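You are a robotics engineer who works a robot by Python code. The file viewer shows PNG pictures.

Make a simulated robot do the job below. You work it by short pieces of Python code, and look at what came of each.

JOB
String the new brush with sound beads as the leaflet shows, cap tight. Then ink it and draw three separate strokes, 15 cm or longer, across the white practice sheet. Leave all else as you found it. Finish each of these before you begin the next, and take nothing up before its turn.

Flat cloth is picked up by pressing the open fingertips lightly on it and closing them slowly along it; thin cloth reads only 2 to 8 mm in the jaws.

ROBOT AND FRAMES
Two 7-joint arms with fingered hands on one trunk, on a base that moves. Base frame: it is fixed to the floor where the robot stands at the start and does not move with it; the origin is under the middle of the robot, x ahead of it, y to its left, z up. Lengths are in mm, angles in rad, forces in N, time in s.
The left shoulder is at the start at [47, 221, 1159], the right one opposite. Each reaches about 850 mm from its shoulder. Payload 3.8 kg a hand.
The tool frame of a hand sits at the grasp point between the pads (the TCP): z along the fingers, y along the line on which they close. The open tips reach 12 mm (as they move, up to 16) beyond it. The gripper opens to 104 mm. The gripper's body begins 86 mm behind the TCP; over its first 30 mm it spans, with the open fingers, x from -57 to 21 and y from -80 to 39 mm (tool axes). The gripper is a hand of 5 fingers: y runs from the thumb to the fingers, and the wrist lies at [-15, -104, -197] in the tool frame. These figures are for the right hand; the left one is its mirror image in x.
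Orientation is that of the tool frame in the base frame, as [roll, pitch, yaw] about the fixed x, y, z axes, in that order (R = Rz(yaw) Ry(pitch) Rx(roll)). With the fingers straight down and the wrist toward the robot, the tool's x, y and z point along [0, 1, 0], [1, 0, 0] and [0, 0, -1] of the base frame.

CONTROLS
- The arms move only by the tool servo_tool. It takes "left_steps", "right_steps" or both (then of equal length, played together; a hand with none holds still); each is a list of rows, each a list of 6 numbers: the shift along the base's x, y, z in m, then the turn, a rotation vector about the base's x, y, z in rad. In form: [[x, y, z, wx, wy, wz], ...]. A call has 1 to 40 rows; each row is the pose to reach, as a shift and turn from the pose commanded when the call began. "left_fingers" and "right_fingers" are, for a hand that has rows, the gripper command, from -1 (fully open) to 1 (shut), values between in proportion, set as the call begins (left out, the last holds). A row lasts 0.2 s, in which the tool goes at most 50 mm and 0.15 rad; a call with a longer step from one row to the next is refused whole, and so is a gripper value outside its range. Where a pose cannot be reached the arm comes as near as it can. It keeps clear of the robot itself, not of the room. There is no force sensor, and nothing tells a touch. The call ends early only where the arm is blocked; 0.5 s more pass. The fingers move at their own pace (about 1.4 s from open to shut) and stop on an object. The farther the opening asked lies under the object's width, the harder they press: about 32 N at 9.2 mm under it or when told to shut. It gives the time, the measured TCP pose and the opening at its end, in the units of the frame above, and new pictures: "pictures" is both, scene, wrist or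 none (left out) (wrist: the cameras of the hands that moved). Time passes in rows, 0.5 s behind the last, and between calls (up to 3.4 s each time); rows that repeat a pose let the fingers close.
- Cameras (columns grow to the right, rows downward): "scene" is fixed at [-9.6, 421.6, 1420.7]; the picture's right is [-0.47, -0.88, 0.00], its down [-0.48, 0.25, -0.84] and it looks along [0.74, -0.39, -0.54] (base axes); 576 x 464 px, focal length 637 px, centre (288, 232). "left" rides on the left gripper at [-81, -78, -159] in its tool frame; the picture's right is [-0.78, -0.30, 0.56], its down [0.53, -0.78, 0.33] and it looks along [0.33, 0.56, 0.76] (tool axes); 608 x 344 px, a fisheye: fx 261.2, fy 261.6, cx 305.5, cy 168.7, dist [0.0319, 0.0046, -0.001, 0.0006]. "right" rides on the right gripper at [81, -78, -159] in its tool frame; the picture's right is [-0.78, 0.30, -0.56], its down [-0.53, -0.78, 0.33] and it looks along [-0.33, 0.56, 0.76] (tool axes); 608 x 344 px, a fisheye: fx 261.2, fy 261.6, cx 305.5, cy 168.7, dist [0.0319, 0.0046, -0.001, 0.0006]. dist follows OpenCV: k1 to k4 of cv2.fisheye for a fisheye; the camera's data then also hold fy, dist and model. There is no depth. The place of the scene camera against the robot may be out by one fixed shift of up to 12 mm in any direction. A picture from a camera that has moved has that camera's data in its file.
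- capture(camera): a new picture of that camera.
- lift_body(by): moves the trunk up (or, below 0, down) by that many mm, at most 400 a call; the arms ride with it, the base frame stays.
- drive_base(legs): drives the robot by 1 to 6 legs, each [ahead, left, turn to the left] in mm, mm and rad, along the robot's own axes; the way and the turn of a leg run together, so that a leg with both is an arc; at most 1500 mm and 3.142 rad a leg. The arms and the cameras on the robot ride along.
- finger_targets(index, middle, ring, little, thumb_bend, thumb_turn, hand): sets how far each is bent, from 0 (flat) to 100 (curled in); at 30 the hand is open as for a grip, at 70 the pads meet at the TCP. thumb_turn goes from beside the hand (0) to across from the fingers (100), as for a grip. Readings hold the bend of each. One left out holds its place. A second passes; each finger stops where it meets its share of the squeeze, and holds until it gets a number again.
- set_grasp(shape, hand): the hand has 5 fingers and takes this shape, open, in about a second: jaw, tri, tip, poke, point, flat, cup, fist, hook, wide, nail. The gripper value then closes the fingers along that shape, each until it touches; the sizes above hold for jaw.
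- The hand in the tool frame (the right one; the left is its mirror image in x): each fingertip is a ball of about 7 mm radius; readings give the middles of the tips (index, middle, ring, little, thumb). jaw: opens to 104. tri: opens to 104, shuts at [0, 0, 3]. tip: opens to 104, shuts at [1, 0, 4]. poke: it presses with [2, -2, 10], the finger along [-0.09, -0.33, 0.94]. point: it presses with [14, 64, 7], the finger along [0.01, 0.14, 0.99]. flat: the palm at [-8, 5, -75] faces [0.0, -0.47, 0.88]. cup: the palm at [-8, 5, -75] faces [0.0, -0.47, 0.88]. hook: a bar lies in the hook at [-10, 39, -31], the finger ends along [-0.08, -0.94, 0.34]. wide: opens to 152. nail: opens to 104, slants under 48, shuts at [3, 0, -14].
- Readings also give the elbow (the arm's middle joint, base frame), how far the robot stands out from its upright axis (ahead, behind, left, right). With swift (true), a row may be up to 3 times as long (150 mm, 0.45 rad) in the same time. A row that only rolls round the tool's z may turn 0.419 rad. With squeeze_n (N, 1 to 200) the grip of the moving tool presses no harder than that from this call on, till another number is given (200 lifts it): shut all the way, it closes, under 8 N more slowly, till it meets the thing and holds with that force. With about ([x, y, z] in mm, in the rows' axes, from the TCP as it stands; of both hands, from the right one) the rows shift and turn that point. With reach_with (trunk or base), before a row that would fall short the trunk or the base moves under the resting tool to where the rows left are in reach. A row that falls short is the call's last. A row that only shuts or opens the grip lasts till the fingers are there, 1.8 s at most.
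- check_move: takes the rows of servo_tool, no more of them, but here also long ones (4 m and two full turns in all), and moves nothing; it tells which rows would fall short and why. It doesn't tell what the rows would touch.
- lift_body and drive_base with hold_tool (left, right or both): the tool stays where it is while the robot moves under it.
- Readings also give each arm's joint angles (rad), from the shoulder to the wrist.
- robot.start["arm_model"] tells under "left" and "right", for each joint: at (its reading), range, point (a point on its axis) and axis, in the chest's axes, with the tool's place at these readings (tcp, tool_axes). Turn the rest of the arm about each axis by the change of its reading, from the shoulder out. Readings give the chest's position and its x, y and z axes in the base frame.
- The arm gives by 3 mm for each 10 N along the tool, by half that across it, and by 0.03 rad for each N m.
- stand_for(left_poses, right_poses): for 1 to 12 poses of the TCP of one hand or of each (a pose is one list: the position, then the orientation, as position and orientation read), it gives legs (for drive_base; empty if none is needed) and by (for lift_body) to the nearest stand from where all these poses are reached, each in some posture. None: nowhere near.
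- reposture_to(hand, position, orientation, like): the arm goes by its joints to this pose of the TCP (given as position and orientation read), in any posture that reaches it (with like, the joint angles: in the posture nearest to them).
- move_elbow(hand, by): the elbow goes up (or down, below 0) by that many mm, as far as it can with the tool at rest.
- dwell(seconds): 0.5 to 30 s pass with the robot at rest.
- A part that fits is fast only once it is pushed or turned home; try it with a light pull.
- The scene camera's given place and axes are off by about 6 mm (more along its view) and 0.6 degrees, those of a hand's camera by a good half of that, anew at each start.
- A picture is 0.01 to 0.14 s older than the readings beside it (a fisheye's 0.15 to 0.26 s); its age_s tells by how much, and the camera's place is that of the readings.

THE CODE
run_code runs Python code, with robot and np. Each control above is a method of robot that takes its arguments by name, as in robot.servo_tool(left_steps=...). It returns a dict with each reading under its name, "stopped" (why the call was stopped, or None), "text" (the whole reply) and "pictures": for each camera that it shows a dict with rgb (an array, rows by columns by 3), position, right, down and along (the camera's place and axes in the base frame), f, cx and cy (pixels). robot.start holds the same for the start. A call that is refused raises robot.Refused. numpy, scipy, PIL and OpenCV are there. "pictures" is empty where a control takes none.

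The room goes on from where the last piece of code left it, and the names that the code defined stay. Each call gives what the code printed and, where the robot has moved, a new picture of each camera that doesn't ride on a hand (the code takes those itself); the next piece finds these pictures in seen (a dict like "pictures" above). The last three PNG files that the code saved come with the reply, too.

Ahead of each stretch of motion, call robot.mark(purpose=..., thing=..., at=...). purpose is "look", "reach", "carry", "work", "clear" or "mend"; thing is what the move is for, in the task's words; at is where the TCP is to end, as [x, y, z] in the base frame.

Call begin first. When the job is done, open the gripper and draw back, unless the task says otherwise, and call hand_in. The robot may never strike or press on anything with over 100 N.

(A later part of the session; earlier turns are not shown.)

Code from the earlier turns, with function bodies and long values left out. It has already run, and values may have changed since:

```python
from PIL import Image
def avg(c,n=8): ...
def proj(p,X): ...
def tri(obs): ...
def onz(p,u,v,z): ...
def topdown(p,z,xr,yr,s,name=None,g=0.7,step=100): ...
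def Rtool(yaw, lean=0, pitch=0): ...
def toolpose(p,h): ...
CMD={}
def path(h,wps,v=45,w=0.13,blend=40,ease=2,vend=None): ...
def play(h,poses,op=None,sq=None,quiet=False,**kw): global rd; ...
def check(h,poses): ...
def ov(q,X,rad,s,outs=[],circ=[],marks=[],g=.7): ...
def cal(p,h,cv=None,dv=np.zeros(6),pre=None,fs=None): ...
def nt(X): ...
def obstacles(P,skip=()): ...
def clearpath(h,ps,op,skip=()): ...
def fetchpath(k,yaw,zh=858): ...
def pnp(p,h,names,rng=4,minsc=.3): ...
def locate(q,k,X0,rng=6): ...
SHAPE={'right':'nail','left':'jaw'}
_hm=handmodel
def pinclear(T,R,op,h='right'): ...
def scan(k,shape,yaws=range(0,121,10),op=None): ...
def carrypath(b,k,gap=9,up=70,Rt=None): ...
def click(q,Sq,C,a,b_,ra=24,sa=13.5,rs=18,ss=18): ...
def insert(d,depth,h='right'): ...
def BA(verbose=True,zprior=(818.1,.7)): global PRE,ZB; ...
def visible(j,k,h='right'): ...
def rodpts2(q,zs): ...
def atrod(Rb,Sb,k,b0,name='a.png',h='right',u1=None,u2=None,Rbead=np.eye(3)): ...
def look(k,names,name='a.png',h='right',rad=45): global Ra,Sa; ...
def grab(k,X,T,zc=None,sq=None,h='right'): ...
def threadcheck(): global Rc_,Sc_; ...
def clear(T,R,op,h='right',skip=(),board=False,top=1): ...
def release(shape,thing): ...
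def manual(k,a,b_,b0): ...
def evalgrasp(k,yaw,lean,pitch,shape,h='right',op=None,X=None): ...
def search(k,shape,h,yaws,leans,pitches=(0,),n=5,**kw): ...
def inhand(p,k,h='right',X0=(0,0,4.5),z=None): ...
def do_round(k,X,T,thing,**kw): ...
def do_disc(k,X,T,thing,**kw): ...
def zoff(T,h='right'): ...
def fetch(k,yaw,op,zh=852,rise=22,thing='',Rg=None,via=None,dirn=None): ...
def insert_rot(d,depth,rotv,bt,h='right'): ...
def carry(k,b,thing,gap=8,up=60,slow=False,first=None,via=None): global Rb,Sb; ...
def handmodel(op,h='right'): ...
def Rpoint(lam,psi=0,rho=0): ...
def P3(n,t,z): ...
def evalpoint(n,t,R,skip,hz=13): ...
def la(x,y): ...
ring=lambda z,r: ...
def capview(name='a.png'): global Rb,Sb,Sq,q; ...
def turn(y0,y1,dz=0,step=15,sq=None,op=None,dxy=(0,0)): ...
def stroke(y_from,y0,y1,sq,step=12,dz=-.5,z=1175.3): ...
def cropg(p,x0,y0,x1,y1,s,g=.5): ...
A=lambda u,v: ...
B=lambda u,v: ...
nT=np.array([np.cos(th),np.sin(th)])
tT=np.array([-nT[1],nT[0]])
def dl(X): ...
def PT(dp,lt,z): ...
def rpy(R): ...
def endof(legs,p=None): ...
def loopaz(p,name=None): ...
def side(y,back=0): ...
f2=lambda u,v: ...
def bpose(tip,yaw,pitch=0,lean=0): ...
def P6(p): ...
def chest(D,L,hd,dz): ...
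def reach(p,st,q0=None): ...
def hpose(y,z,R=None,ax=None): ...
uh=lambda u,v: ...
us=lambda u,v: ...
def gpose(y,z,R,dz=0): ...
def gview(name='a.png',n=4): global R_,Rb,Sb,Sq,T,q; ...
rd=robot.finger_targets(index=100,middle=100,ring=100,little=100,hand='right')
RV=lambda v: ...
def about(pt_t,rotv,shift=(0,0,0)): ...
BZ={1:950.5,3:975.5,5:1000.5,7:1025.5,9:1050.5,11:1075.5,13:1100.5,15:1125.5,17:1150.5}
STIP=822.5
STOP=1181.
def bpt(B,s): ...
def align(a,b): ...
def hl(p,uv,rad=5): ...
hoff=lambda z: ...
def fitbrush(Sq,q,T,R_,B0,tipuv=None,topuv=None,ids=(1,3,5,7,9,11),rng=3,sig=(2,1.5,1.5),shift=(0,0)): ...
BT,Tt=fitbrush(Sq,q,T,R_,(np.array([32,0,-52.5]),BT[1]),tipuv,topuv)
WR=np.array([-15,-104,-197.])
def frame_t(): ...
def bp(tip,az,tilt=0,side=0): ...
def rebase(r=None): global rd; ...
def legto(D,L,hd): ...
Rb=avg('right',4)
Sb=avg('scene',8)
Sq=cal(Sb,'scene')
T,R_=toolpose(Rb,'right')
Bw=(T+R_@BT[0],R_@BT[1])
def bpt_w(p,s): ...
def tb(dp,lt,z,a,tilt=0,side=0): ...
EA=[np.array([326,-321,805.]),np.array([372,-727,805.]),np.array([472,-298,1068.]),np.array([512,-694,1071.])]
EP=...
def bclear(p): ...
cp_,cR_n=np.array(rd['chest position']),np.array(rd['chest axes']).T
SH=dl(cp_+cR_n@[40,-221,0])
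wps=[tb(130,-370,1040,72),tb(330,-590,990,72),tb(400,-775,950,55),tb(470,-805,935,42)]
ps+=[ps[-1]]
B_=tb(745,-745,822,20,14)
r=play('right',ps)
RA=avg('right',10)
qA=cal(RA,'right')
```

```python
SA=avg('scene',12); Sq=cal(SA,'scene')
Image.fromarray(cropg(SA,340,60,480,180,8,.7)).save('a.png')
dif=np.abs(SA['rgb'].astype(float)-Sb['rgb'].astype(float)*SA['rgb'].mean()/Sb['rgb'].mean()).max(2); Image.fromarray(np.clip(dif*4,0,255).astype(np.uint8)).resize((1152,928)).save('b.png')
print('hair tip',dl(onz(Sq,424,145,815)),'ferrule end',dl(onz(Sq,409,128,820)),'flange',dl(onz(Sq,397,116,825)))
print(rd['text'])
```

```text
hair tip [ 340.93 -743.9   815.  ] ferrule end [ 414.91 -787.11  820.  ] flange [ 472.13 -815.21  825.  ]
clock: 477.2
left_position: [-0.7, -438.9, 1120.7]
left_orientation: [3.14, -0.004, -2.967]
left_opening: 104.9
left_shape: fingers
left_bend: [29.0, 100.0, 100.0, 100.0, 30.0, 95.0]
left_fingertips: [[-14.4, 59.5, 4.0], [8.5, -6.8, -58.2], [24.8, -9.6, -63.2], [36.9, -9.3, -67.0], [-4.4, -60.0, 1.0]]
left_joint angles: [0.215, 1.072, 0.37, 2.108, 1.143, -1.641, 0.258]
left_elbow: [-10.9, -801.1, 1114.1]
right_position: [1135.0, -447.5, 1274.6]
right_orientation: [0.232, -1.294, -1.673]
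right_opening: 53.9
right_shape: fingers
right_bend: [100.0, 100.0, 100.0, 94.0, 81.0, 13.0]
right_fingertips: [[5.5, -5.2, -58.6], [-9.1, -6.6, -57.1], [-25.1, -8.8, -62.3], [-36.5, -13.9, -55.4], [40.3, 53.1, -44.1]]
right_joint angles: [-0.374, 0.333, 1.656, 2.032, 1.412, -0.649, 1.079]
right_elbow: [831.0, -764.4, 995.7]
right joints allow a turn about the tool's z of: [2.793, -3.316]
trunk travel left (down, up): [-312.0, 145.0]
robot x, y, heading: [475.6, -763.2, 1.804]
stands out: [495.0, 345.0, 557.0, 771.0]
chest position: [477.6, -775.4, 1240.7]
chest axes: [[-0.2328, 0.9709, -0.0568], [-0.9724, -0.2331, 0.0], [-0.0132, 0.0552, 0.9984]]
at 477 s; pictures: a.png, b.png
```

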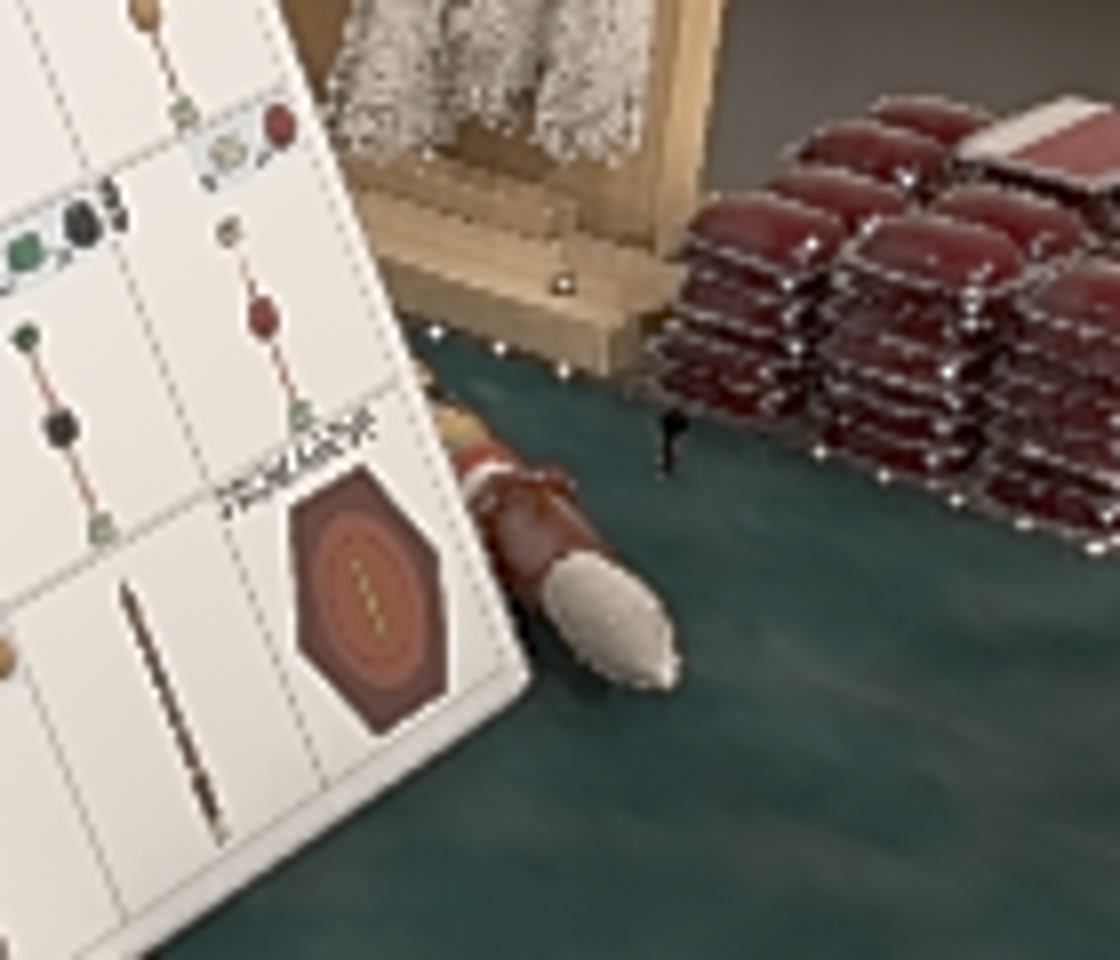

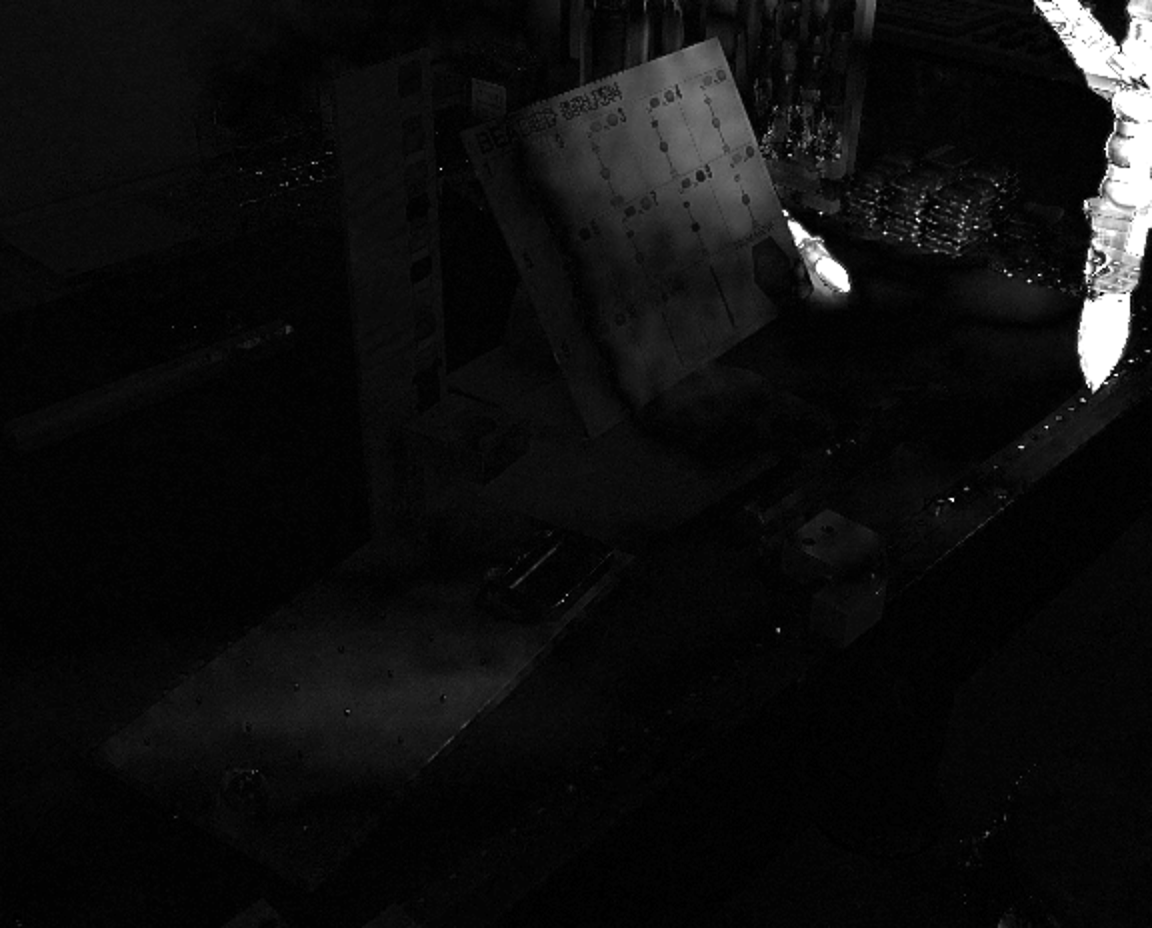

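```python
print('rack post',dl(onz(Sq,425,91,830)),'rack corner',dl(onz(Sq,416,107,805)),'pile',dl(onz(Sq,423,110,805)),dl(onz(Sq,478,127,805)))
def Rt(a,lean=0,pitch=0): return Rtool(a+16.3,lean,pitch)
RACK=np.array([[d_,l_,z_] for d_ in np.arange(515,900,15.) for l_,z_ in [(-960,805),(-960,830)]+[(-985,z) for z in np.arange(830,1400,15.)]]+[[515,l_,z_] for l_ in np.arange(-1100,-985,15.) for z_ in np.arange(830,1400,15.)]+[[d_,l_,z_] for d_ in np.arange(330,520,15.) for l_ in np.arange(-1100,-950,15.) for z_ in(850,905)])
def hclear(p,op=60):
    A,nm=_hm(op,'right'); P=A[:,:3]@p[1].T+p[0]; Q=np.stack([P[:,:2]@nT-487,P[:,:2]@tT,P[:,2]],1); out=[]
    for n_,O in(('easel',EP),('rack',RACK)):
        d=np.linalg.norm(Q[:,None]-O[None],axis=2).min(1)-A[:,3]-np.where(nm=='wrist',15,0); i=d.argmin(); out.append((int(d[i]),n_,str(nm[i])))
    d=Q[:,2]-A[:,3]-805; i=d.argmin(); out.append((int(d[i]),'felt',str(nm[i]))); return out
Hv=(PT(435,-800,985),Rt(62,0,-10))
ps=path('right',[(PT(440,-800,1130),Rt(25,-45,-3)),Hv],v=42,w=.14,blend=70); ps+=[ps[-1]]
for p_ in ps: print(dl(p_[0]).round(),dl(p_[0]+p_[1]@WR).round(),hclear(p_))
G_=(PT(530,-842,816),Rt(62,0,-10)); print(hclear(G_))
print(check('right',ps+[G_,(PT(500,-842,930),Rt(62,0,-10))]+[(PT(520,-815,1080),Rt(70,l_,0)) for l_ in(20,45,70,90)]))
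```

```text
rack post [ 518.43 -996.64  830.  ] rack corner [ 503.31 -940.48  805.  ] pile [ 478.67 -936.71  805.  ] [ 322.22 -944.01  805.  ]
[ 476. -748. 1271.] [ 351. -921. 1204.] [(168, 'easel', 'curl'), (106, 'rack', 'wrist'), (325, 'felt', 'wrist')]
[ 474. -752. 1260.] [ 356. -935. 1207.] [(167, 'easel', 'curl'), (97, 'rack', 'wrist'), (327, 'felt', 'wrist')]
[ 469. -758. 1244.] [ 364. -952. 1212.] [(165, 'easel', 'curl'), (84, 'rack', 'wrist'), (332, 'felt', 'wrist')]
[ 465. -764. 1228.] [ 372. -967. 1218.] [(164, 'easel', 'curl'), (74, 'rack', 'wrist'), (338, 'felt', 'wrist')]
[ 461. -770. 1212.] [ 381. -978. 1226.] [(152, 'easel', 'index'), (64, 'rack', 'wrist'), (346, 'felt', 'wrist')]
[ 457. -776. 1196.] [ 389. -985. 1233.] [(140, 'easel', 'index'), (57, 'rack', 'wrist'), (355, 'felt', 'wrist')]
[ 453. -781. 1180.] [ 398. -989. 1241.] [(128, 'easel', 'index'), (50, 'rack', 'wrist'), (350, 'felt', 'curl')]
[ 449. -787. 1165.] [ 405. -989. 1249.] [(118, 'easel', 'index'), (46, 'rack', 'wrist'), (341, 'felt', 'curl')]
[ 445. -793. 1148.] [ 413. -986. 1255.] [(109, 'easel', 'index'), (42, 'rack', 'wrist'), (332, 'felt', 'curl')]
[ 442. -797. 1131.] [ 420. -979. 1258.] [(101, 'easel', 'index'), (36, 'rack', 'wrist'), (316, 'felt', 'index')]
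[ 440. -799. 1113.] [ 425. -970. 1257.] [(93, 'easel', 'index'), (27, 'rack', 'wrist'), (297, 'felt', 'index')]
[ 439. -800. 1095.] [ 429. -958. 1253.] [(85, 'easel', 'index'), (19, 'rack', 'wrist'), (279, 'felt', 'index')]
[ 438. -800. 1077.] [ 432. -945. 1247.] [(77, 'easel', 'index'), (13, 'rack', 'wrist'), (260, 'felt', 'index')]
[ 438. -800. 1058.] [ 432. -931. 1239.] [(70, 'easel', 'index'), (14, 'rack', 'wrist'), (241, 'felt', 'index')]
[ 437. -800. 1040.] [ 431. -915. 1231.] [(63, 'easel', 'index'), (20, 'rack', 'wrist'), (222, 'felt', 'index')]
[ 436. -800. 1022.] [ 428. -900. 1221.] [(57, 'easel', 'index'), (33, 'rack', 'wrist'), (202, 'felt', 'index')]
[ 436. -800. 1003.] [ 423. -884. 1210.] [(49, 'easel', 'index'), (49, 'rack', 'wrist'), (182, 'felt', 'index')]
[ 435. -800.  991.] [ 419. -873. 1202.] [(43, 'easel', 'index'), (61, 'rack', 'wrist'), (169, 'felt', 'index')]
[ 435. -800.  985.] [ 416. -867. 1197.] [(41, 'easel', 'index'), (68, 'rack', 'wrist'), (163, 'felt', 'index')]
[ 435. -800.  985.] [ 416. -867. 1197.] [(41, 'easel', 'index'), (68, 'rack', 'wrist'), (163, 'felt', 'index')]
[(99, 'easel', 'index'), (10, 'rack', 'wrist'), (-5, 'felt', 'index')]
every row is in reach
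right fingertips at the last pose, as now bent (base frame): [[1138.0, -502.0, 1076.0], [1139.0, -504.0, 1090.0], [1134.0, -506.0, 1106.0], [1139.0, -511.0, 1118.0], [1156.0, -445.0, 1041.0]]
at 477 s; pictures: scene
```

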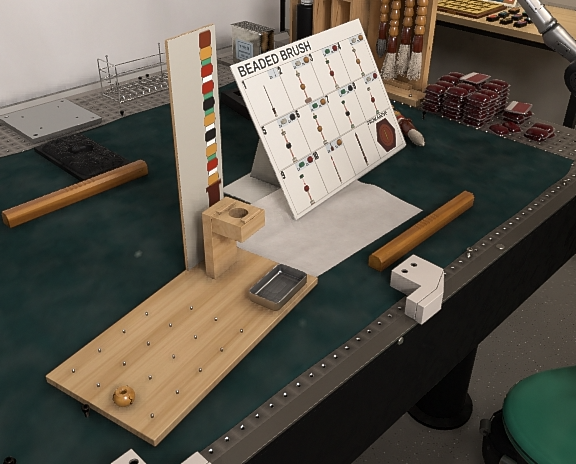

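```python
Hv=(PT(400,-800,985),Rt(62,0,-10))
ps=path('right',[(PT(385,-775,1130),Rt(25,-45,-3)),Hv],v=42,w=.14,blend=70); ps+=[ps[-1]]
print(min(min(hclear(p_,70)) for p_ in ps)); ch=check('right',ps); print(ch[:40]); assert ch.startswith('every')
robot.mark(purpose='mend',thing='brush',at=[*map(float,Hv[0])])
rd=robot.set_grasp(shape='jaw',hand='right'); SHAPE['right']='jaw'
r=play('right',ps,op=60); print(dl(r['right_elbow']),r['right_joint angles'],r['right_fingertips'])
RB=avg('right',10); SB=avg('scene',6); qB=cal(RB,'right')
Image.fromarray(cropg(RB,0,0,608,344,2,.65)).save('a.png'); topdown(qB,820,(950,1550),(-800,-200),1.9,'b.png',g=.6,step=50)
```

```text
(52, 'easel', 'index')
every row is in reach
right fingertips a
t=482.4 rows=20 pos=[1075.5 -520.4  984. ] err=[-0.38 -1.51 -1.  ] rot=[-2.38  3.56 -3.38] open=58.8 tips=[5.9, 36.3, 4.6],[-0.4, -37.6, 3.0] stopped=None
[  129.2  -1044.53  1082.4 ] [-0.834, 0.48, 1.484, 1.915, 1.232, -1.541, -0.353] [[5.9, 36.3, 4.6], [-10.7, 37.2, 4.0], [-26.7, 37.5, 0.3], [-43.1, 39.5, -11.2], [-0.4, -37.6, 3.0]]
at 482 s; pictures: scene, a.png, b.png
```

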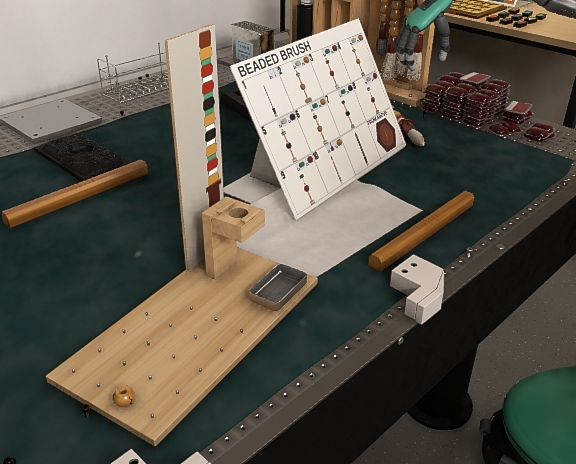

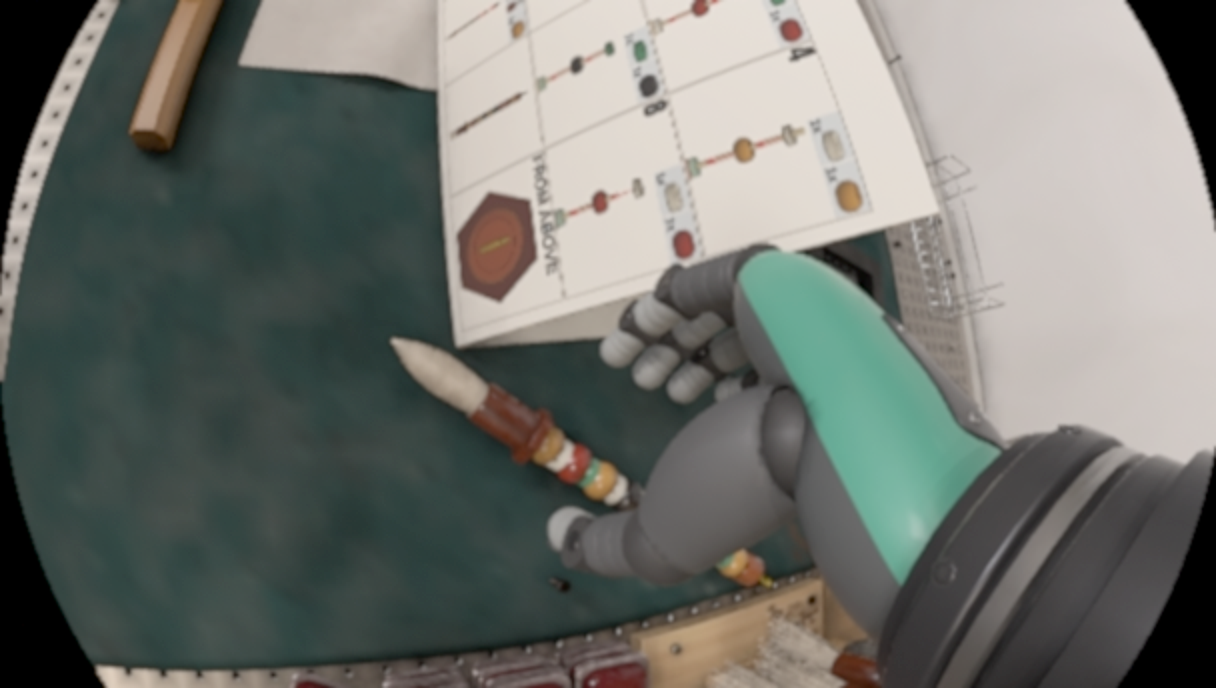

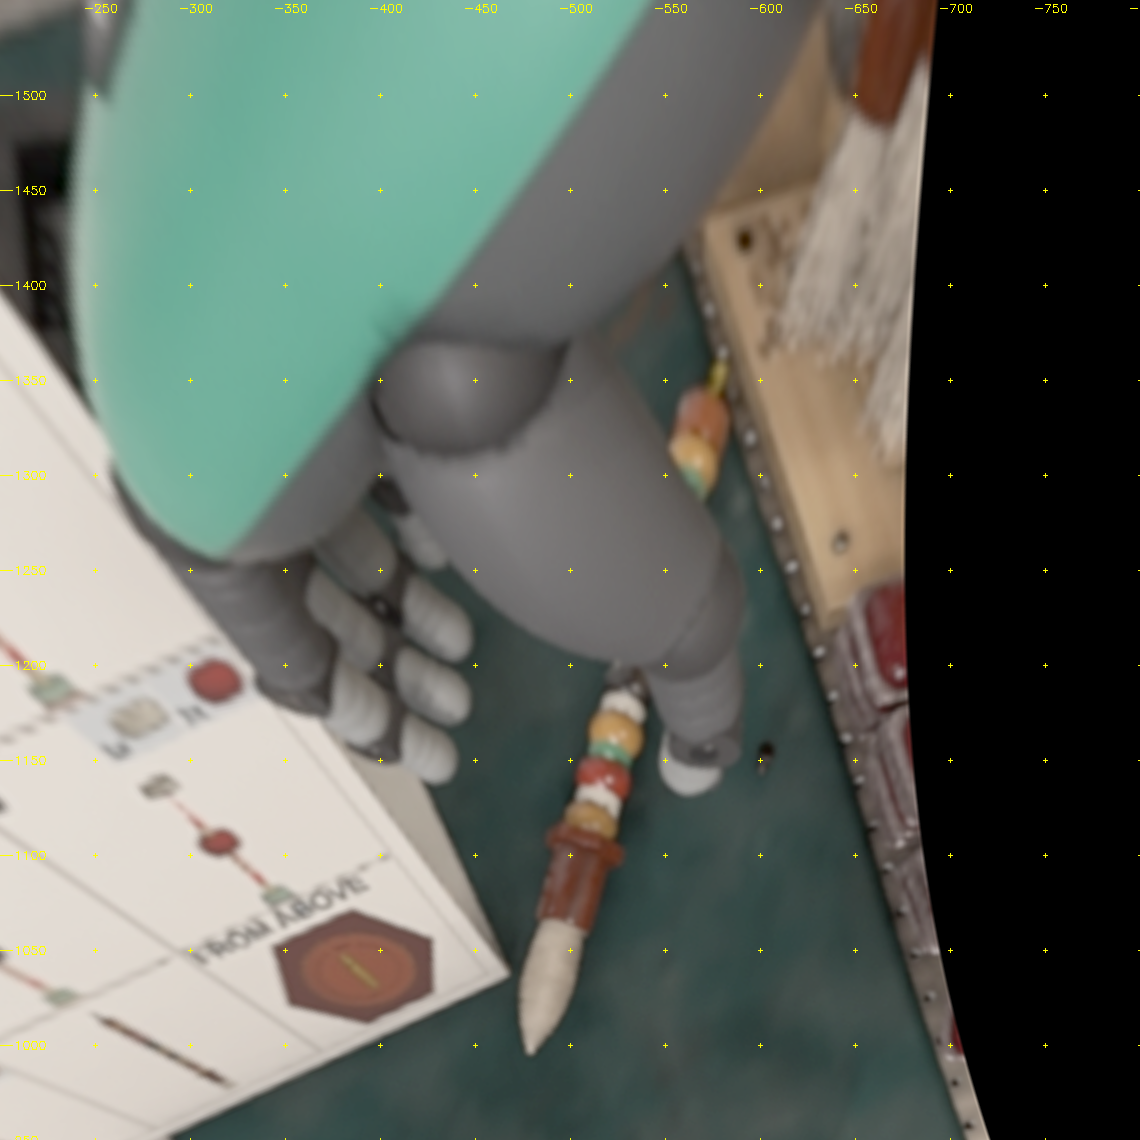

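```python
SqB=cal(SB,'scene'); T,R_=toolpose(RB,'right'); print('true-cmd',T-CMD['right'][0])
f2=lambda u,v:(u/2-.25,v/2-.25); f8=lambda u,v:(340+u/8-.44,60+v/8-.44)
Xtip,e=tri([(qB,*f2(391,340)),(SqB,*f8(680,684))]); print('tip',Xtip,e)
Xc_,e=tri([(qB,*f2(457,348)),(SqB,*f8(532,688))]); print('easel corner',Xc_,dl(Xc_),e)
Xtop=onz(qB,*f2(761,577),817.5); Xtip2=onz(qB,*f2(391,340),826); print(Xtop,Xtip2,np.linalg.norm(Xtop-Xtip2))
axw=(Xtop-Xtip2)/np.linalg.norm(Xtop-Xtip2); BW=(Xtip2+axw*(STOP-STIP),axw); print(np.degrees(np.arctan2(axw[1],axw[0])),dl(bpt(BW,1013)),bpt(BW,1013))
Ra_=align(np.array([0,0,1.]),axw)
Image.fromarray(ov(qB,bpt(BW,975),115,4.4,[(bpt(BW,z),'o4',Ra_) for z in BZ.values()],[],[bpt(BW,s) for s in(STIP,942,1013,STOP)])).save('a.png')
```

```text
true-cmd [-1.94 -1.97 -1.64]
tip [ 996.4  -478.13  818.25] [array([ 0.6, -0.3]), array([0.4, 0.1])]
easel corner [1041.79 -463.26  801.26] [ 382.89 -737.03  801.26] [array([ 0.5, -0.2]), array([0.3, 0.1])]
[1346.74 -574.65  817.5 ] [ 995.55 -480.41  826.  ] 363.7135476471123
-15.020906643591841 [ 496.39 -839.52  821.55] [1179.49 -529.77  821.55]
at 482 s; pictures: a.png
```

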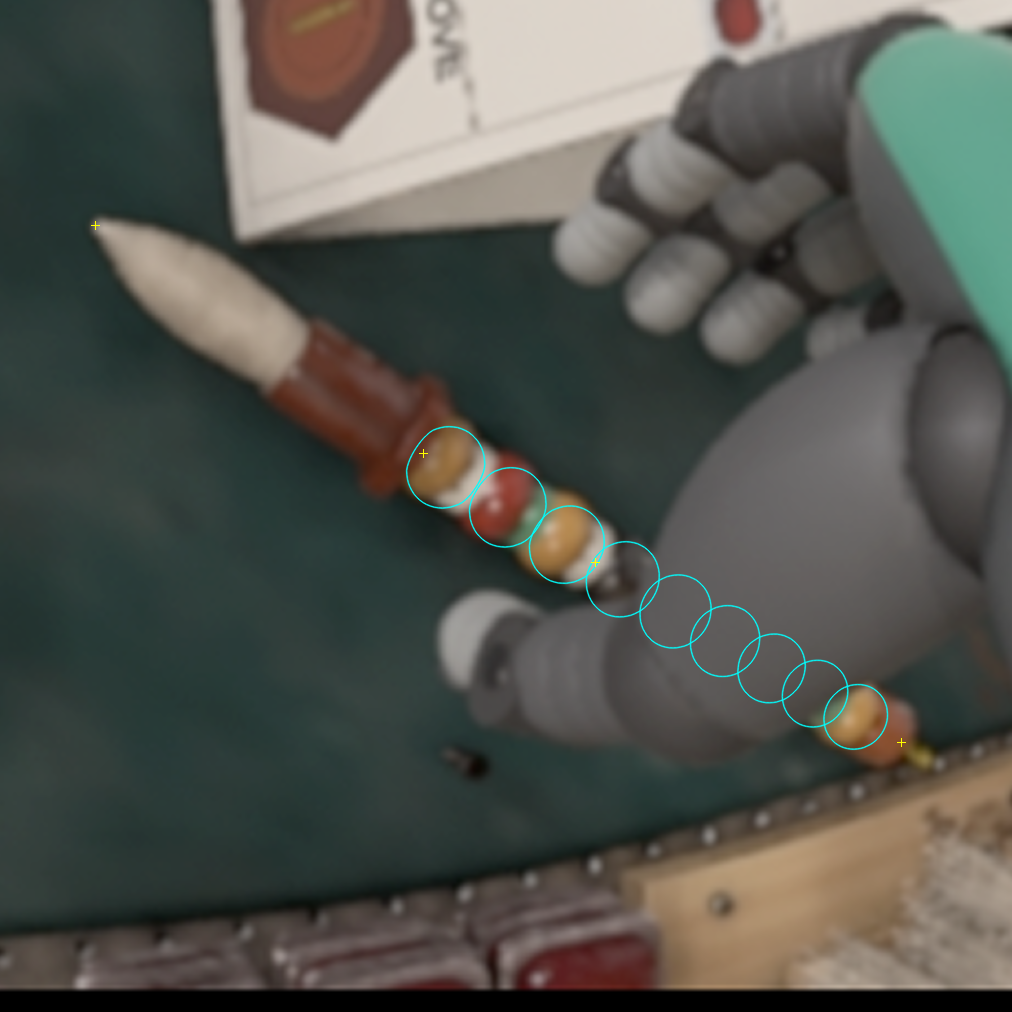

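```python
RJ=Rtool(75,-11.5,-9); Xg=bpt(BW,1013)+[-1.5,1.2,0]
TIPS=np.array([[6,26,4.4],[-10.7,27,4],[-27,27,.3],[-43,29,-11],[0,-27,3.]])
hts=(TIPS@RJ.T)[:,2]; print('tip heights rel TCP',hts)
Gz=804+7.1-hts.min(); cb=np.array([0,0,-2.]); G=np.r_[Xg[:2]-(RJ@cb)[:2],Gz]; print(G,'brush in tool',RJ.T@(Xg-[0,0,1]-G))
print(hclear((G,RJ),40)); Hv=(G+[0,0,42],RJ)
ps=path('right',[(G+[-22,12,95],RJ),Hv],v=30,blend=40); ps+=[ps[-1]]
print(min(min(hclear(p_,50)[:2]) for p_ in ps)); ch=check('right',ps+[(G,RJ)]); print(ch[:40]); assert ch.startswith('every')
robot.mark(purpose='mend',thing='brush',at=[*map(float,G)])
r=play('right',ps,op=42); print(dl(r['right_elbow']),r['right_joint angles'],r['right_fingertips'])
RC=avg('right',8); SC=avg('scene',6); qC=cal(RC,'right'); T,R_=toolpose(RC,'right'); tp=[(T+R_@np.array(f),7) for f in rd['right_fingertips']]
Image.fromarray(ov(qC,bpt(BW,990),130,3.9,[(bpt(BW,z),'o4',Ra_) for z in BZ.values()],tp,[bpt(BW,s) for s in(STIP,942,1013,STOP)])).save('a.png'); Image.fromarray(cropg(RC,0,0,608,344,2,.65)).save('b.png'); print(T-CMD['right'][0])
```

```text
tip heights rel TCP [ -7.05 -10.14  -9.81  -2.37   1.24]
[1177.52 -528.77  821.24] brush in tool [-0.52  0.4   0.55]
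[(111, 'easel', 'index'), (-11, 'rack', 'wrist'), (1, 'felt', 'index')]
(-11, 'rack', 'wrist')
every row is in reach
right fingertips a
t=484.3 rows=9 pos=[1179.7 -528.3  862.2] err=[ 2.18  0.47 -1.04] rot=[-1.53  3.81  3.71] open=40.4 tips=[6.1, 27.8, 3.6],[-0.3, -29.0, 2.3] stopped=None
[ 182.98 -984.62 1079.  ] [-0.646, 0.716, 1.339, 1.07, 1.323, -1.388, -0.78] [[6.1, 27.8, 3.6], [-10.5, 28.0, 4.2], [-26.9, 28.7, 0.9], [-42.7, 30.8, -11.3], [-0.3, -29.0, 2.3]]
[ 0.54  0.21 -0.85]
at 484 s; pictures: scene, a.png, b.png
```

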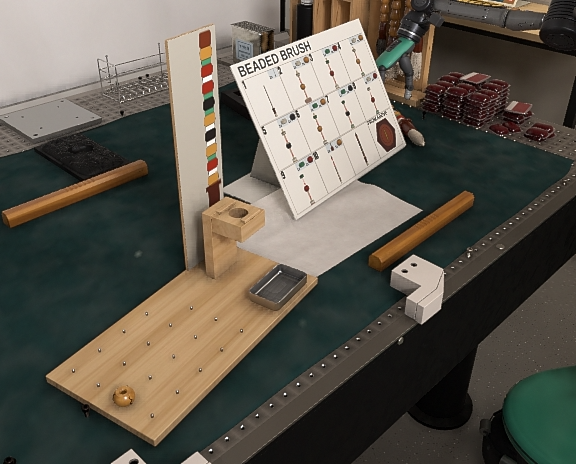

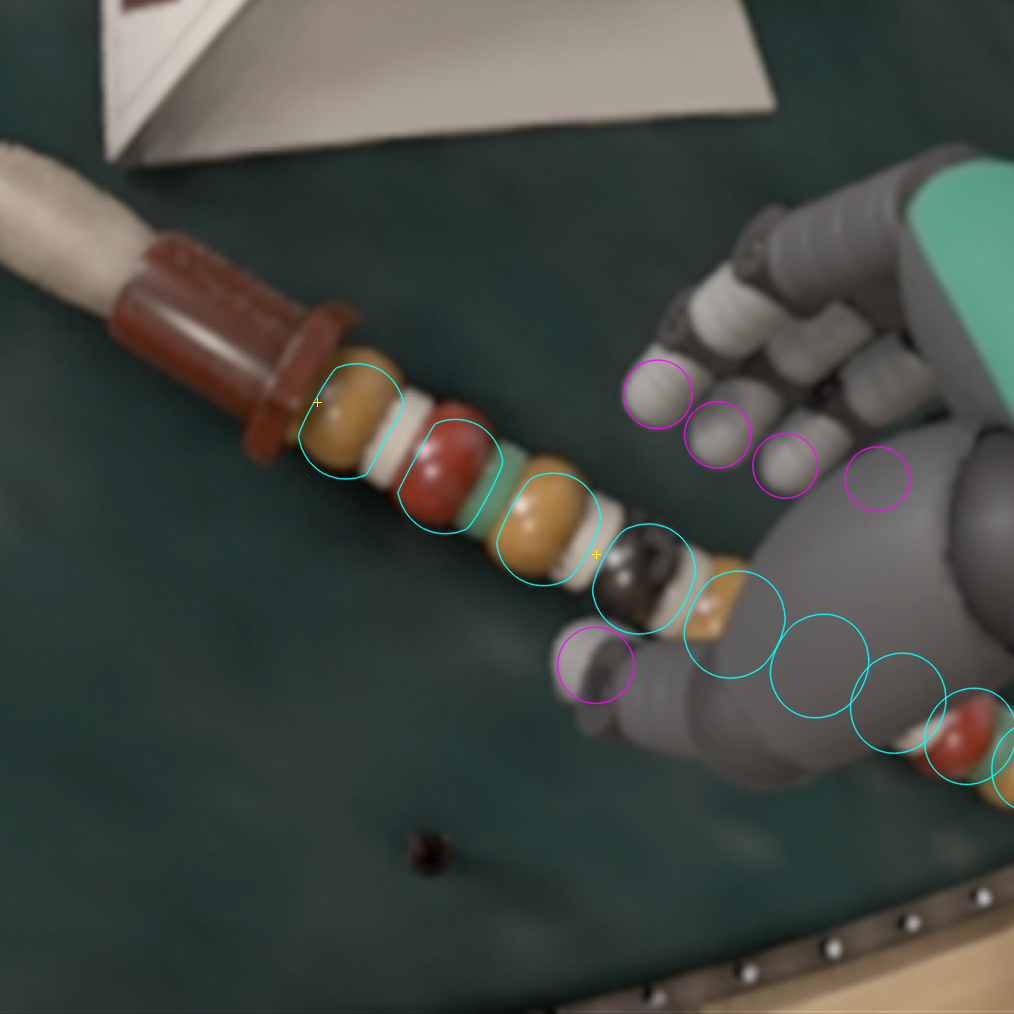

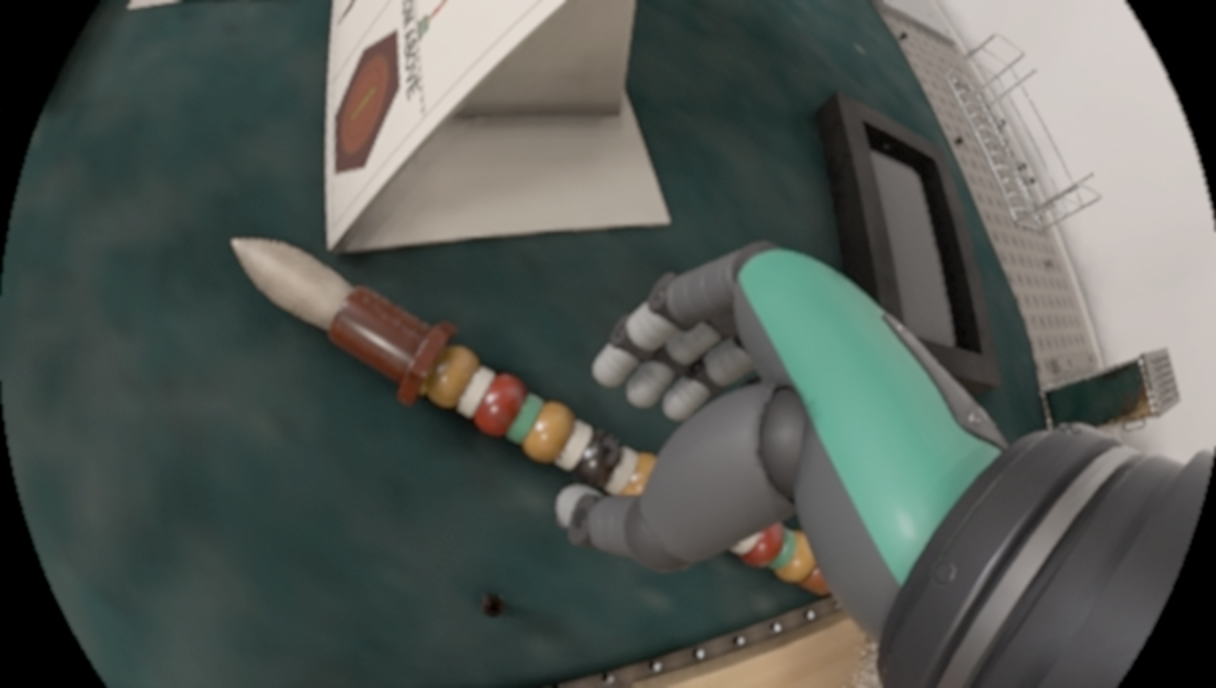

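```python
cB=proj(qB,bpt(BW,975)); cC=proj(qC,bpt(BW,990)); uB=lambda u,v:cB+(np.array([u,v])-506)/4.4; uC=lambda u,v:cC+(np.array([u,v])-507)/3.9
PB={}
for i,a_,b_ in[(1,(440,458),(350,410)),(3,(502,497),(446,467)),(5,(558,535),(543,516))]:
    X_,e=tri([(qB,*uB(*a_)),(qC,*uC(*b_))]); PB[i]=X_; print(i,X_,X_-bpt(BW,BZ[i]),e)
print('tip',tri([(qB,*f2(391,340)),(qC,*f2(231,241))]))
print('easel corner',tri([(qB,*f2(457,348)),(qC,*f2(331,251))]))
print('size check z:',[(z,round(np.linalg.norm(onz(qC,*uC(350,410),z+1)-onz(qC,*uC(962,735),z-3)),1)) for z in(815,818,821,824)],'want',175)
qI=cal(RA,'right')
for nm_,a_,b_ in[('rim far right',(1098,297),(1000,384)),('pool far right',(1085,322),(981,356)),('ink far right',(1087,338),(957,349))]:
    print(nm_,[ (x.round(1) if i==0 else x) for i,x in enumerate(tri([(qI,*f2(*a_)),(qC,*f2(*b_))]))])
Image.fromarray(cropg(RC,395,35,515,205,6.5,.5)).save('a.png'); Image.fromarray(cropg(RA,465,135,580,230,9,.5)).save('b.png')
```

```text
1 [1118.22 -510.72  819.63] [-0.92  2.85 -3.38] [array([ 0.1, -0.2]), array([-0.2,  0.3])]
3 [1142.42 -517.29  818.62] [-0.86  2.76 -3.81] [array([-0.1,  0.1]), array([ 0.1, -0.2])]
5 [1166.59 -523.47  816.84] [-0.83  3.06 -5.  ] [array([ 0.2, -0.3]), array([-0.3,  0.5])]
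tip (array([ 996.15, -477.65,  818.92]), [array([ 0.6, -0.8]), array([-0.7,  1.1])])
easel corner (array([1041.43, -462.84,  803.73]), [array([ 0.8, -0.9]), array([-1. ,  1.4])])
size check z: [(815, np.float64(179.3)), (818, np.float64(177.0)), (821, np.float64(174.7)), (824, np.float64(172.4))] want 175
rim far right [array([1500.7, -431. ,  834. ]), [array([-1. ,  0.6]), array([0.1, 1.7])]]
pool far right [array([1479.3, -410.3,  831.5]), [array([-0.3,  0.2]), array([0.1, 0.6])]]
ink far right [array([1471.9, -401.4,  813.9]), [array([-0.5,  0.4]), array([0.1, 0.9])]]
at 484 s; pictures: a.png, b.png
```

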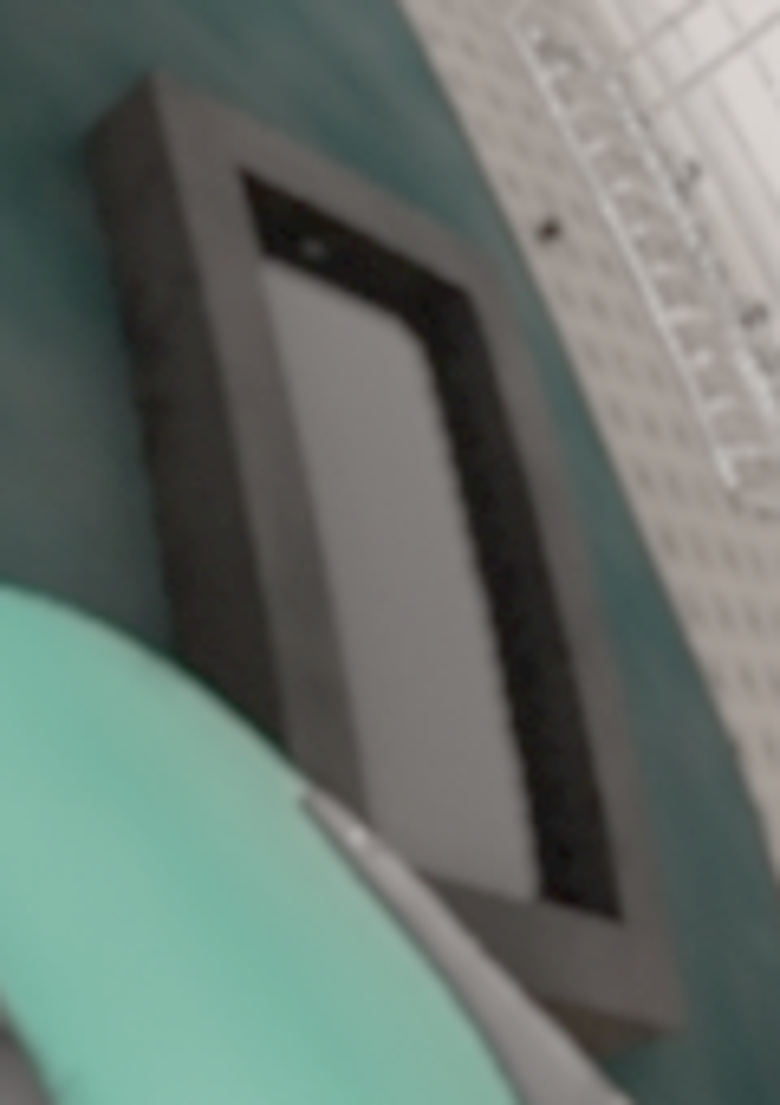

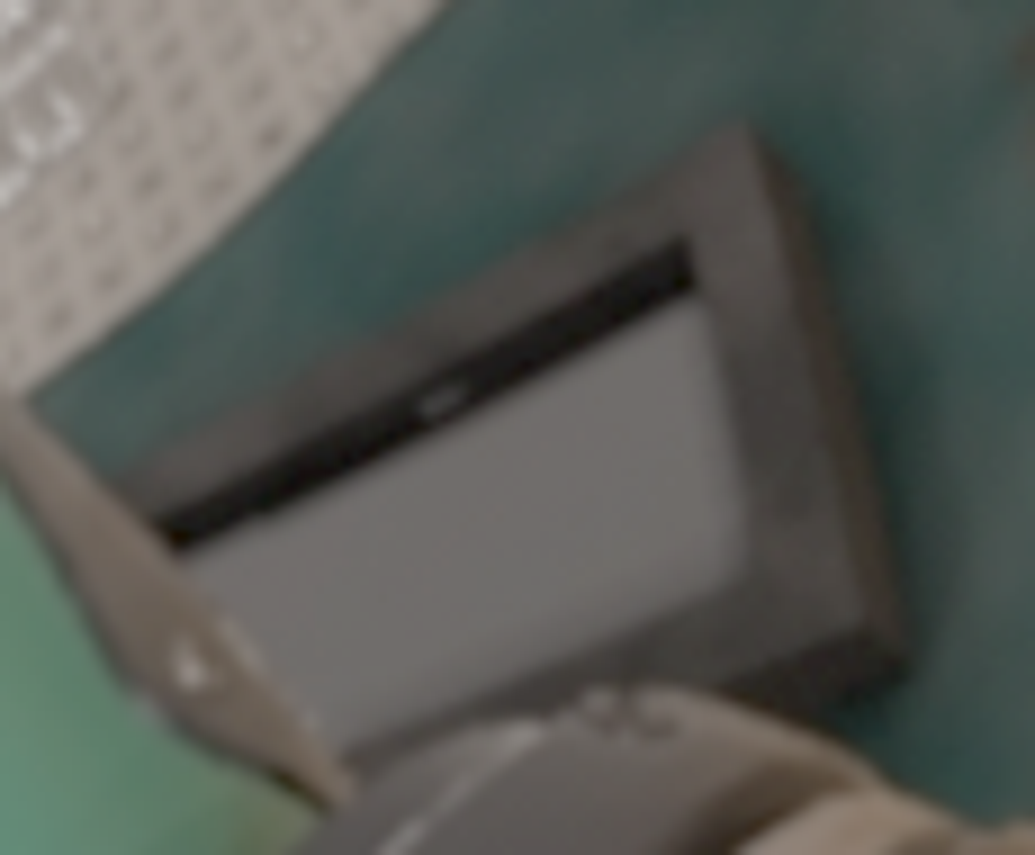

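```python
off=T-CMD['right'][0]; RJ=Rtool(75.2,-11.5,-7); Xg=np.array([1178.7,-526.7,817.7])
TIPS=np.array(rd['right_fingertips']); hts=(TIPS@RJ.T)[:,2]
G=np.r_[Xg[:2]-(RJ@np.array([0,0,0.]))[:2],803+7.1-hts.min()-2.]; print('brush in tool',RJ.T@(Xg-G),hts); G=G-off
H0,R0_=CMD['right']
ps=[(np.r_[(H0*.4+G*.6)[:2],H0[2]-8],Rtool(75.1,-11.5,-8))]+[(G+[0,0,z],RJ) for z in(22,11,4,1,0)]
play('right',ps,op=37)
r=play('right',[(G,RJ)],op=0,sq=32); print(r['right_fingertips'],r['right_bend'])
R1=avg('right',2); r=play('right',[(G+[0,0,z],RJ) for z in(3,8,14,18,18)]); print(r['right_fingertips'],r['right_bend'])
RD=avg('right',6); SD=avg('scene',6)
Image.fromarray(np.vstack([cropg(R1,60,80,480,330,2.8,.65),cropg(RD,60,80,480,330,2.8,.65)])).save('a.png'); Image.fromarray(cropg(SD,340,40,480,180,7,.7)).save('b.png')
```

```text
brush in tool [-0.01  0.01  0.06] [-5.61 -9.52 -9.67 -1.2   1.17]
t=485.7 rows=6 pos=[1178.9 -527.4  819.9] err=[ 0.74 -0.49  1.28] rot=[-0.76  2.57  1.  ] open=37.0 tips=[6.3, 26.1, 4.2],[-0.1, -27.0, 3.0] stopped=None
t=487.1 rows=1 pos=[1179.  -527.1  820.3] err=[ 0.84 -0.19  1.68] rot=[-2.22  0.88  0.2 ] open=11.1 tips=[6.0, 9.9, 4.6],[0.6, -23.7, 3.7] stopped=None
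[[6.0, 9.9, 4.6], [-11.2, 12.0, 6.4], [-28.2, 10.4, 1.1], [-42.8, 9.8, -11.9], [0.6, -23.7, 3.7]] [67.0, 65.0, 67.0, 69.0, 61.0, 100.0]
t=488.9 rows=5 pos=[1179.  -528.8  838. ] err=[ 0.84 -1.89  1.38] rot=[-1.71  2.82  1.2 ] open=0.0 tips=[4.8, -19.6, -6.8],[-1.6, 23.4, -13.9] stopped=None
[[4.8, -19.6, -6.8], [-9.9, -8.6, -1.9], [-27.2, -0.4, -1.0], [-41.6, 6.5, -11.8], [-1.6, 23.4, -13.9]] [78.0, 75.0, 72.0, 71.0, 87.0, 100.0]
at 489 s; pictures: scene, a.png, b.png
```

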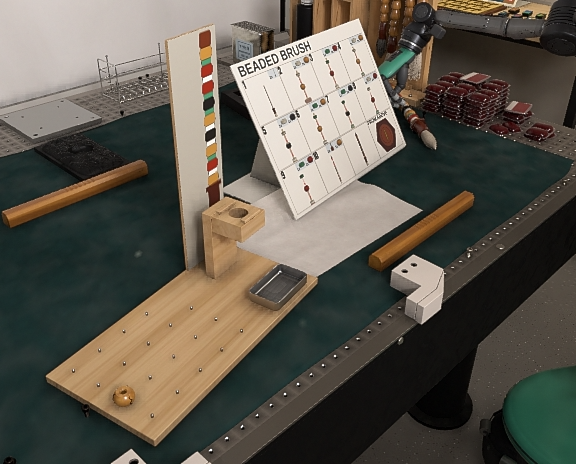

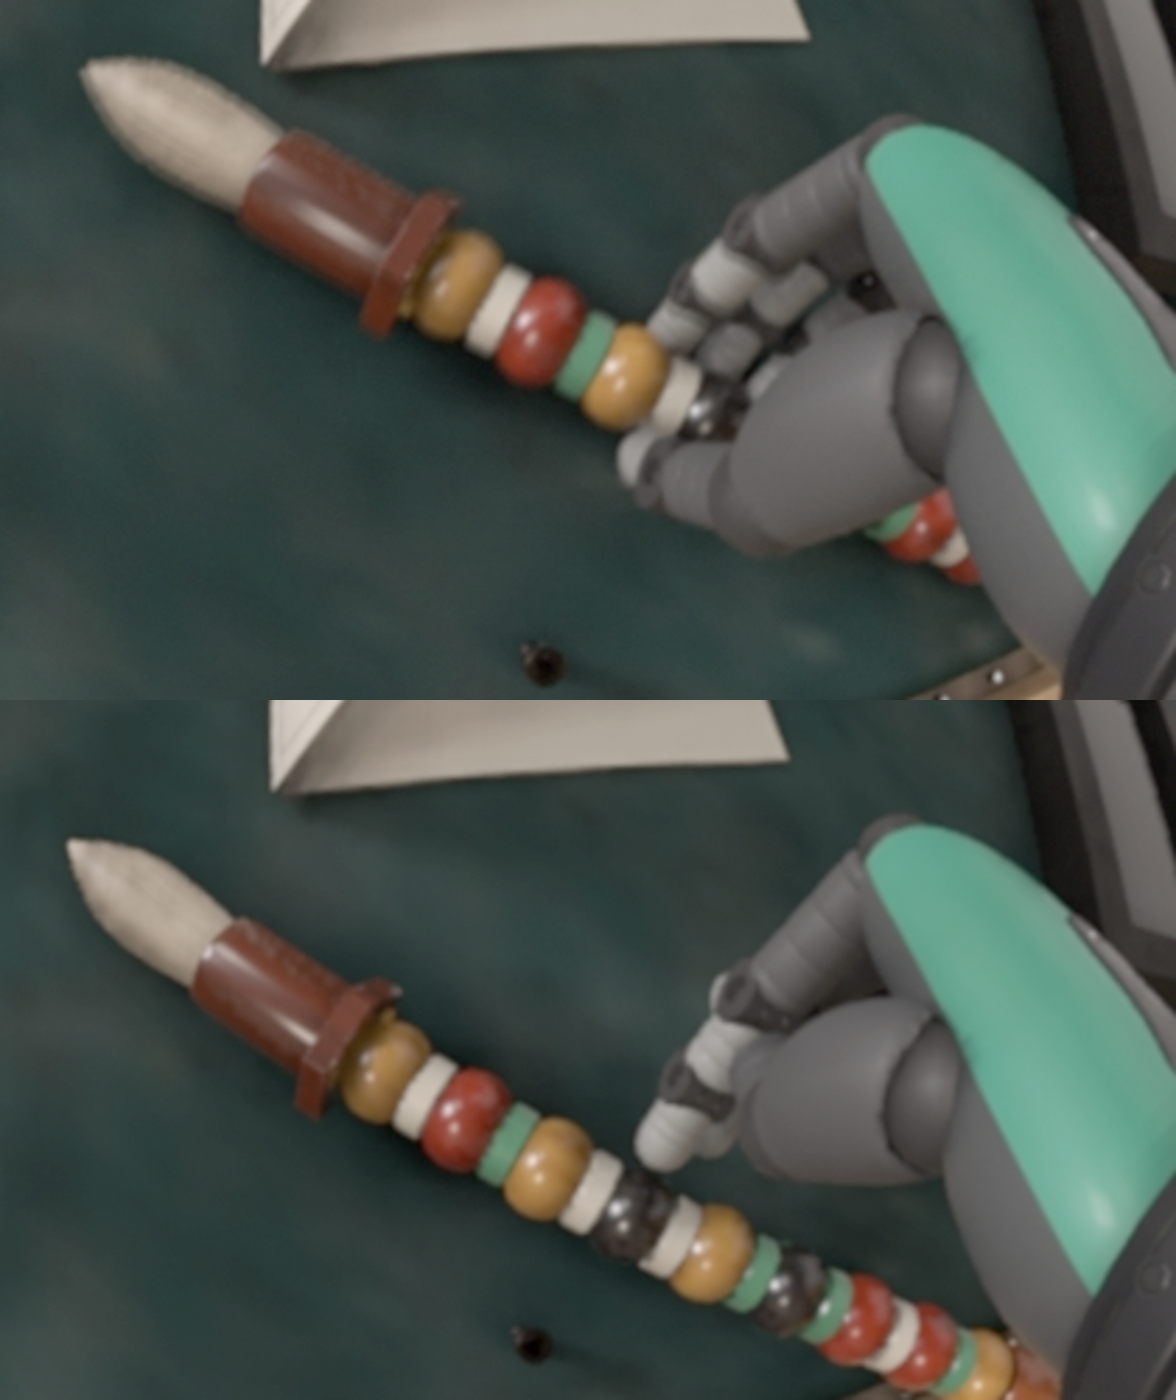

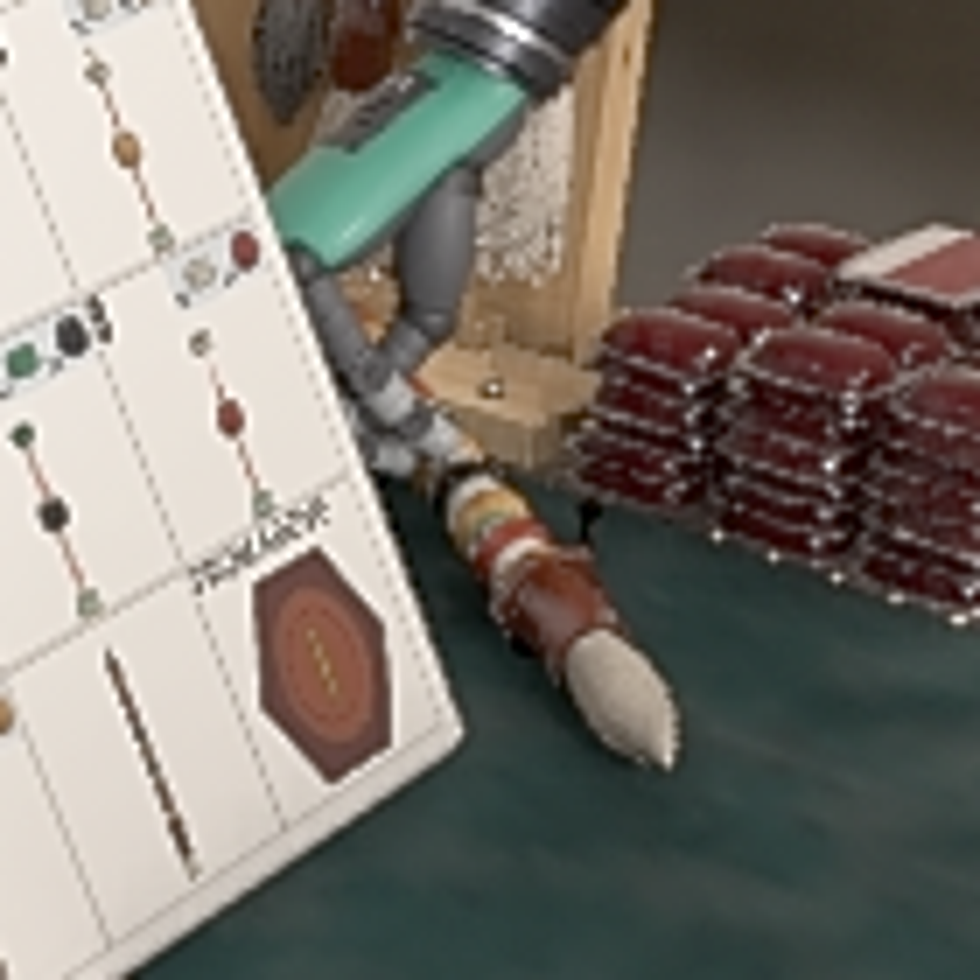

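```python
RD=avg('right',8); SD=avg('scene',8); qD=cal(RD,'right'); SqD=cal(SD,'scene')
Image.fromarray(cropg(RD,0,0,608,344,2,.65)).save('a.png'); Image.fromarray(cropg(RD,300,220,500,344,6,.6)).save('b.png'); Image.fromarray(cropg(SD,370,70,450,160,11,.7)).save('c.png')
```

```text
at 489 s; pictures: a.png, b.png, c.png
```

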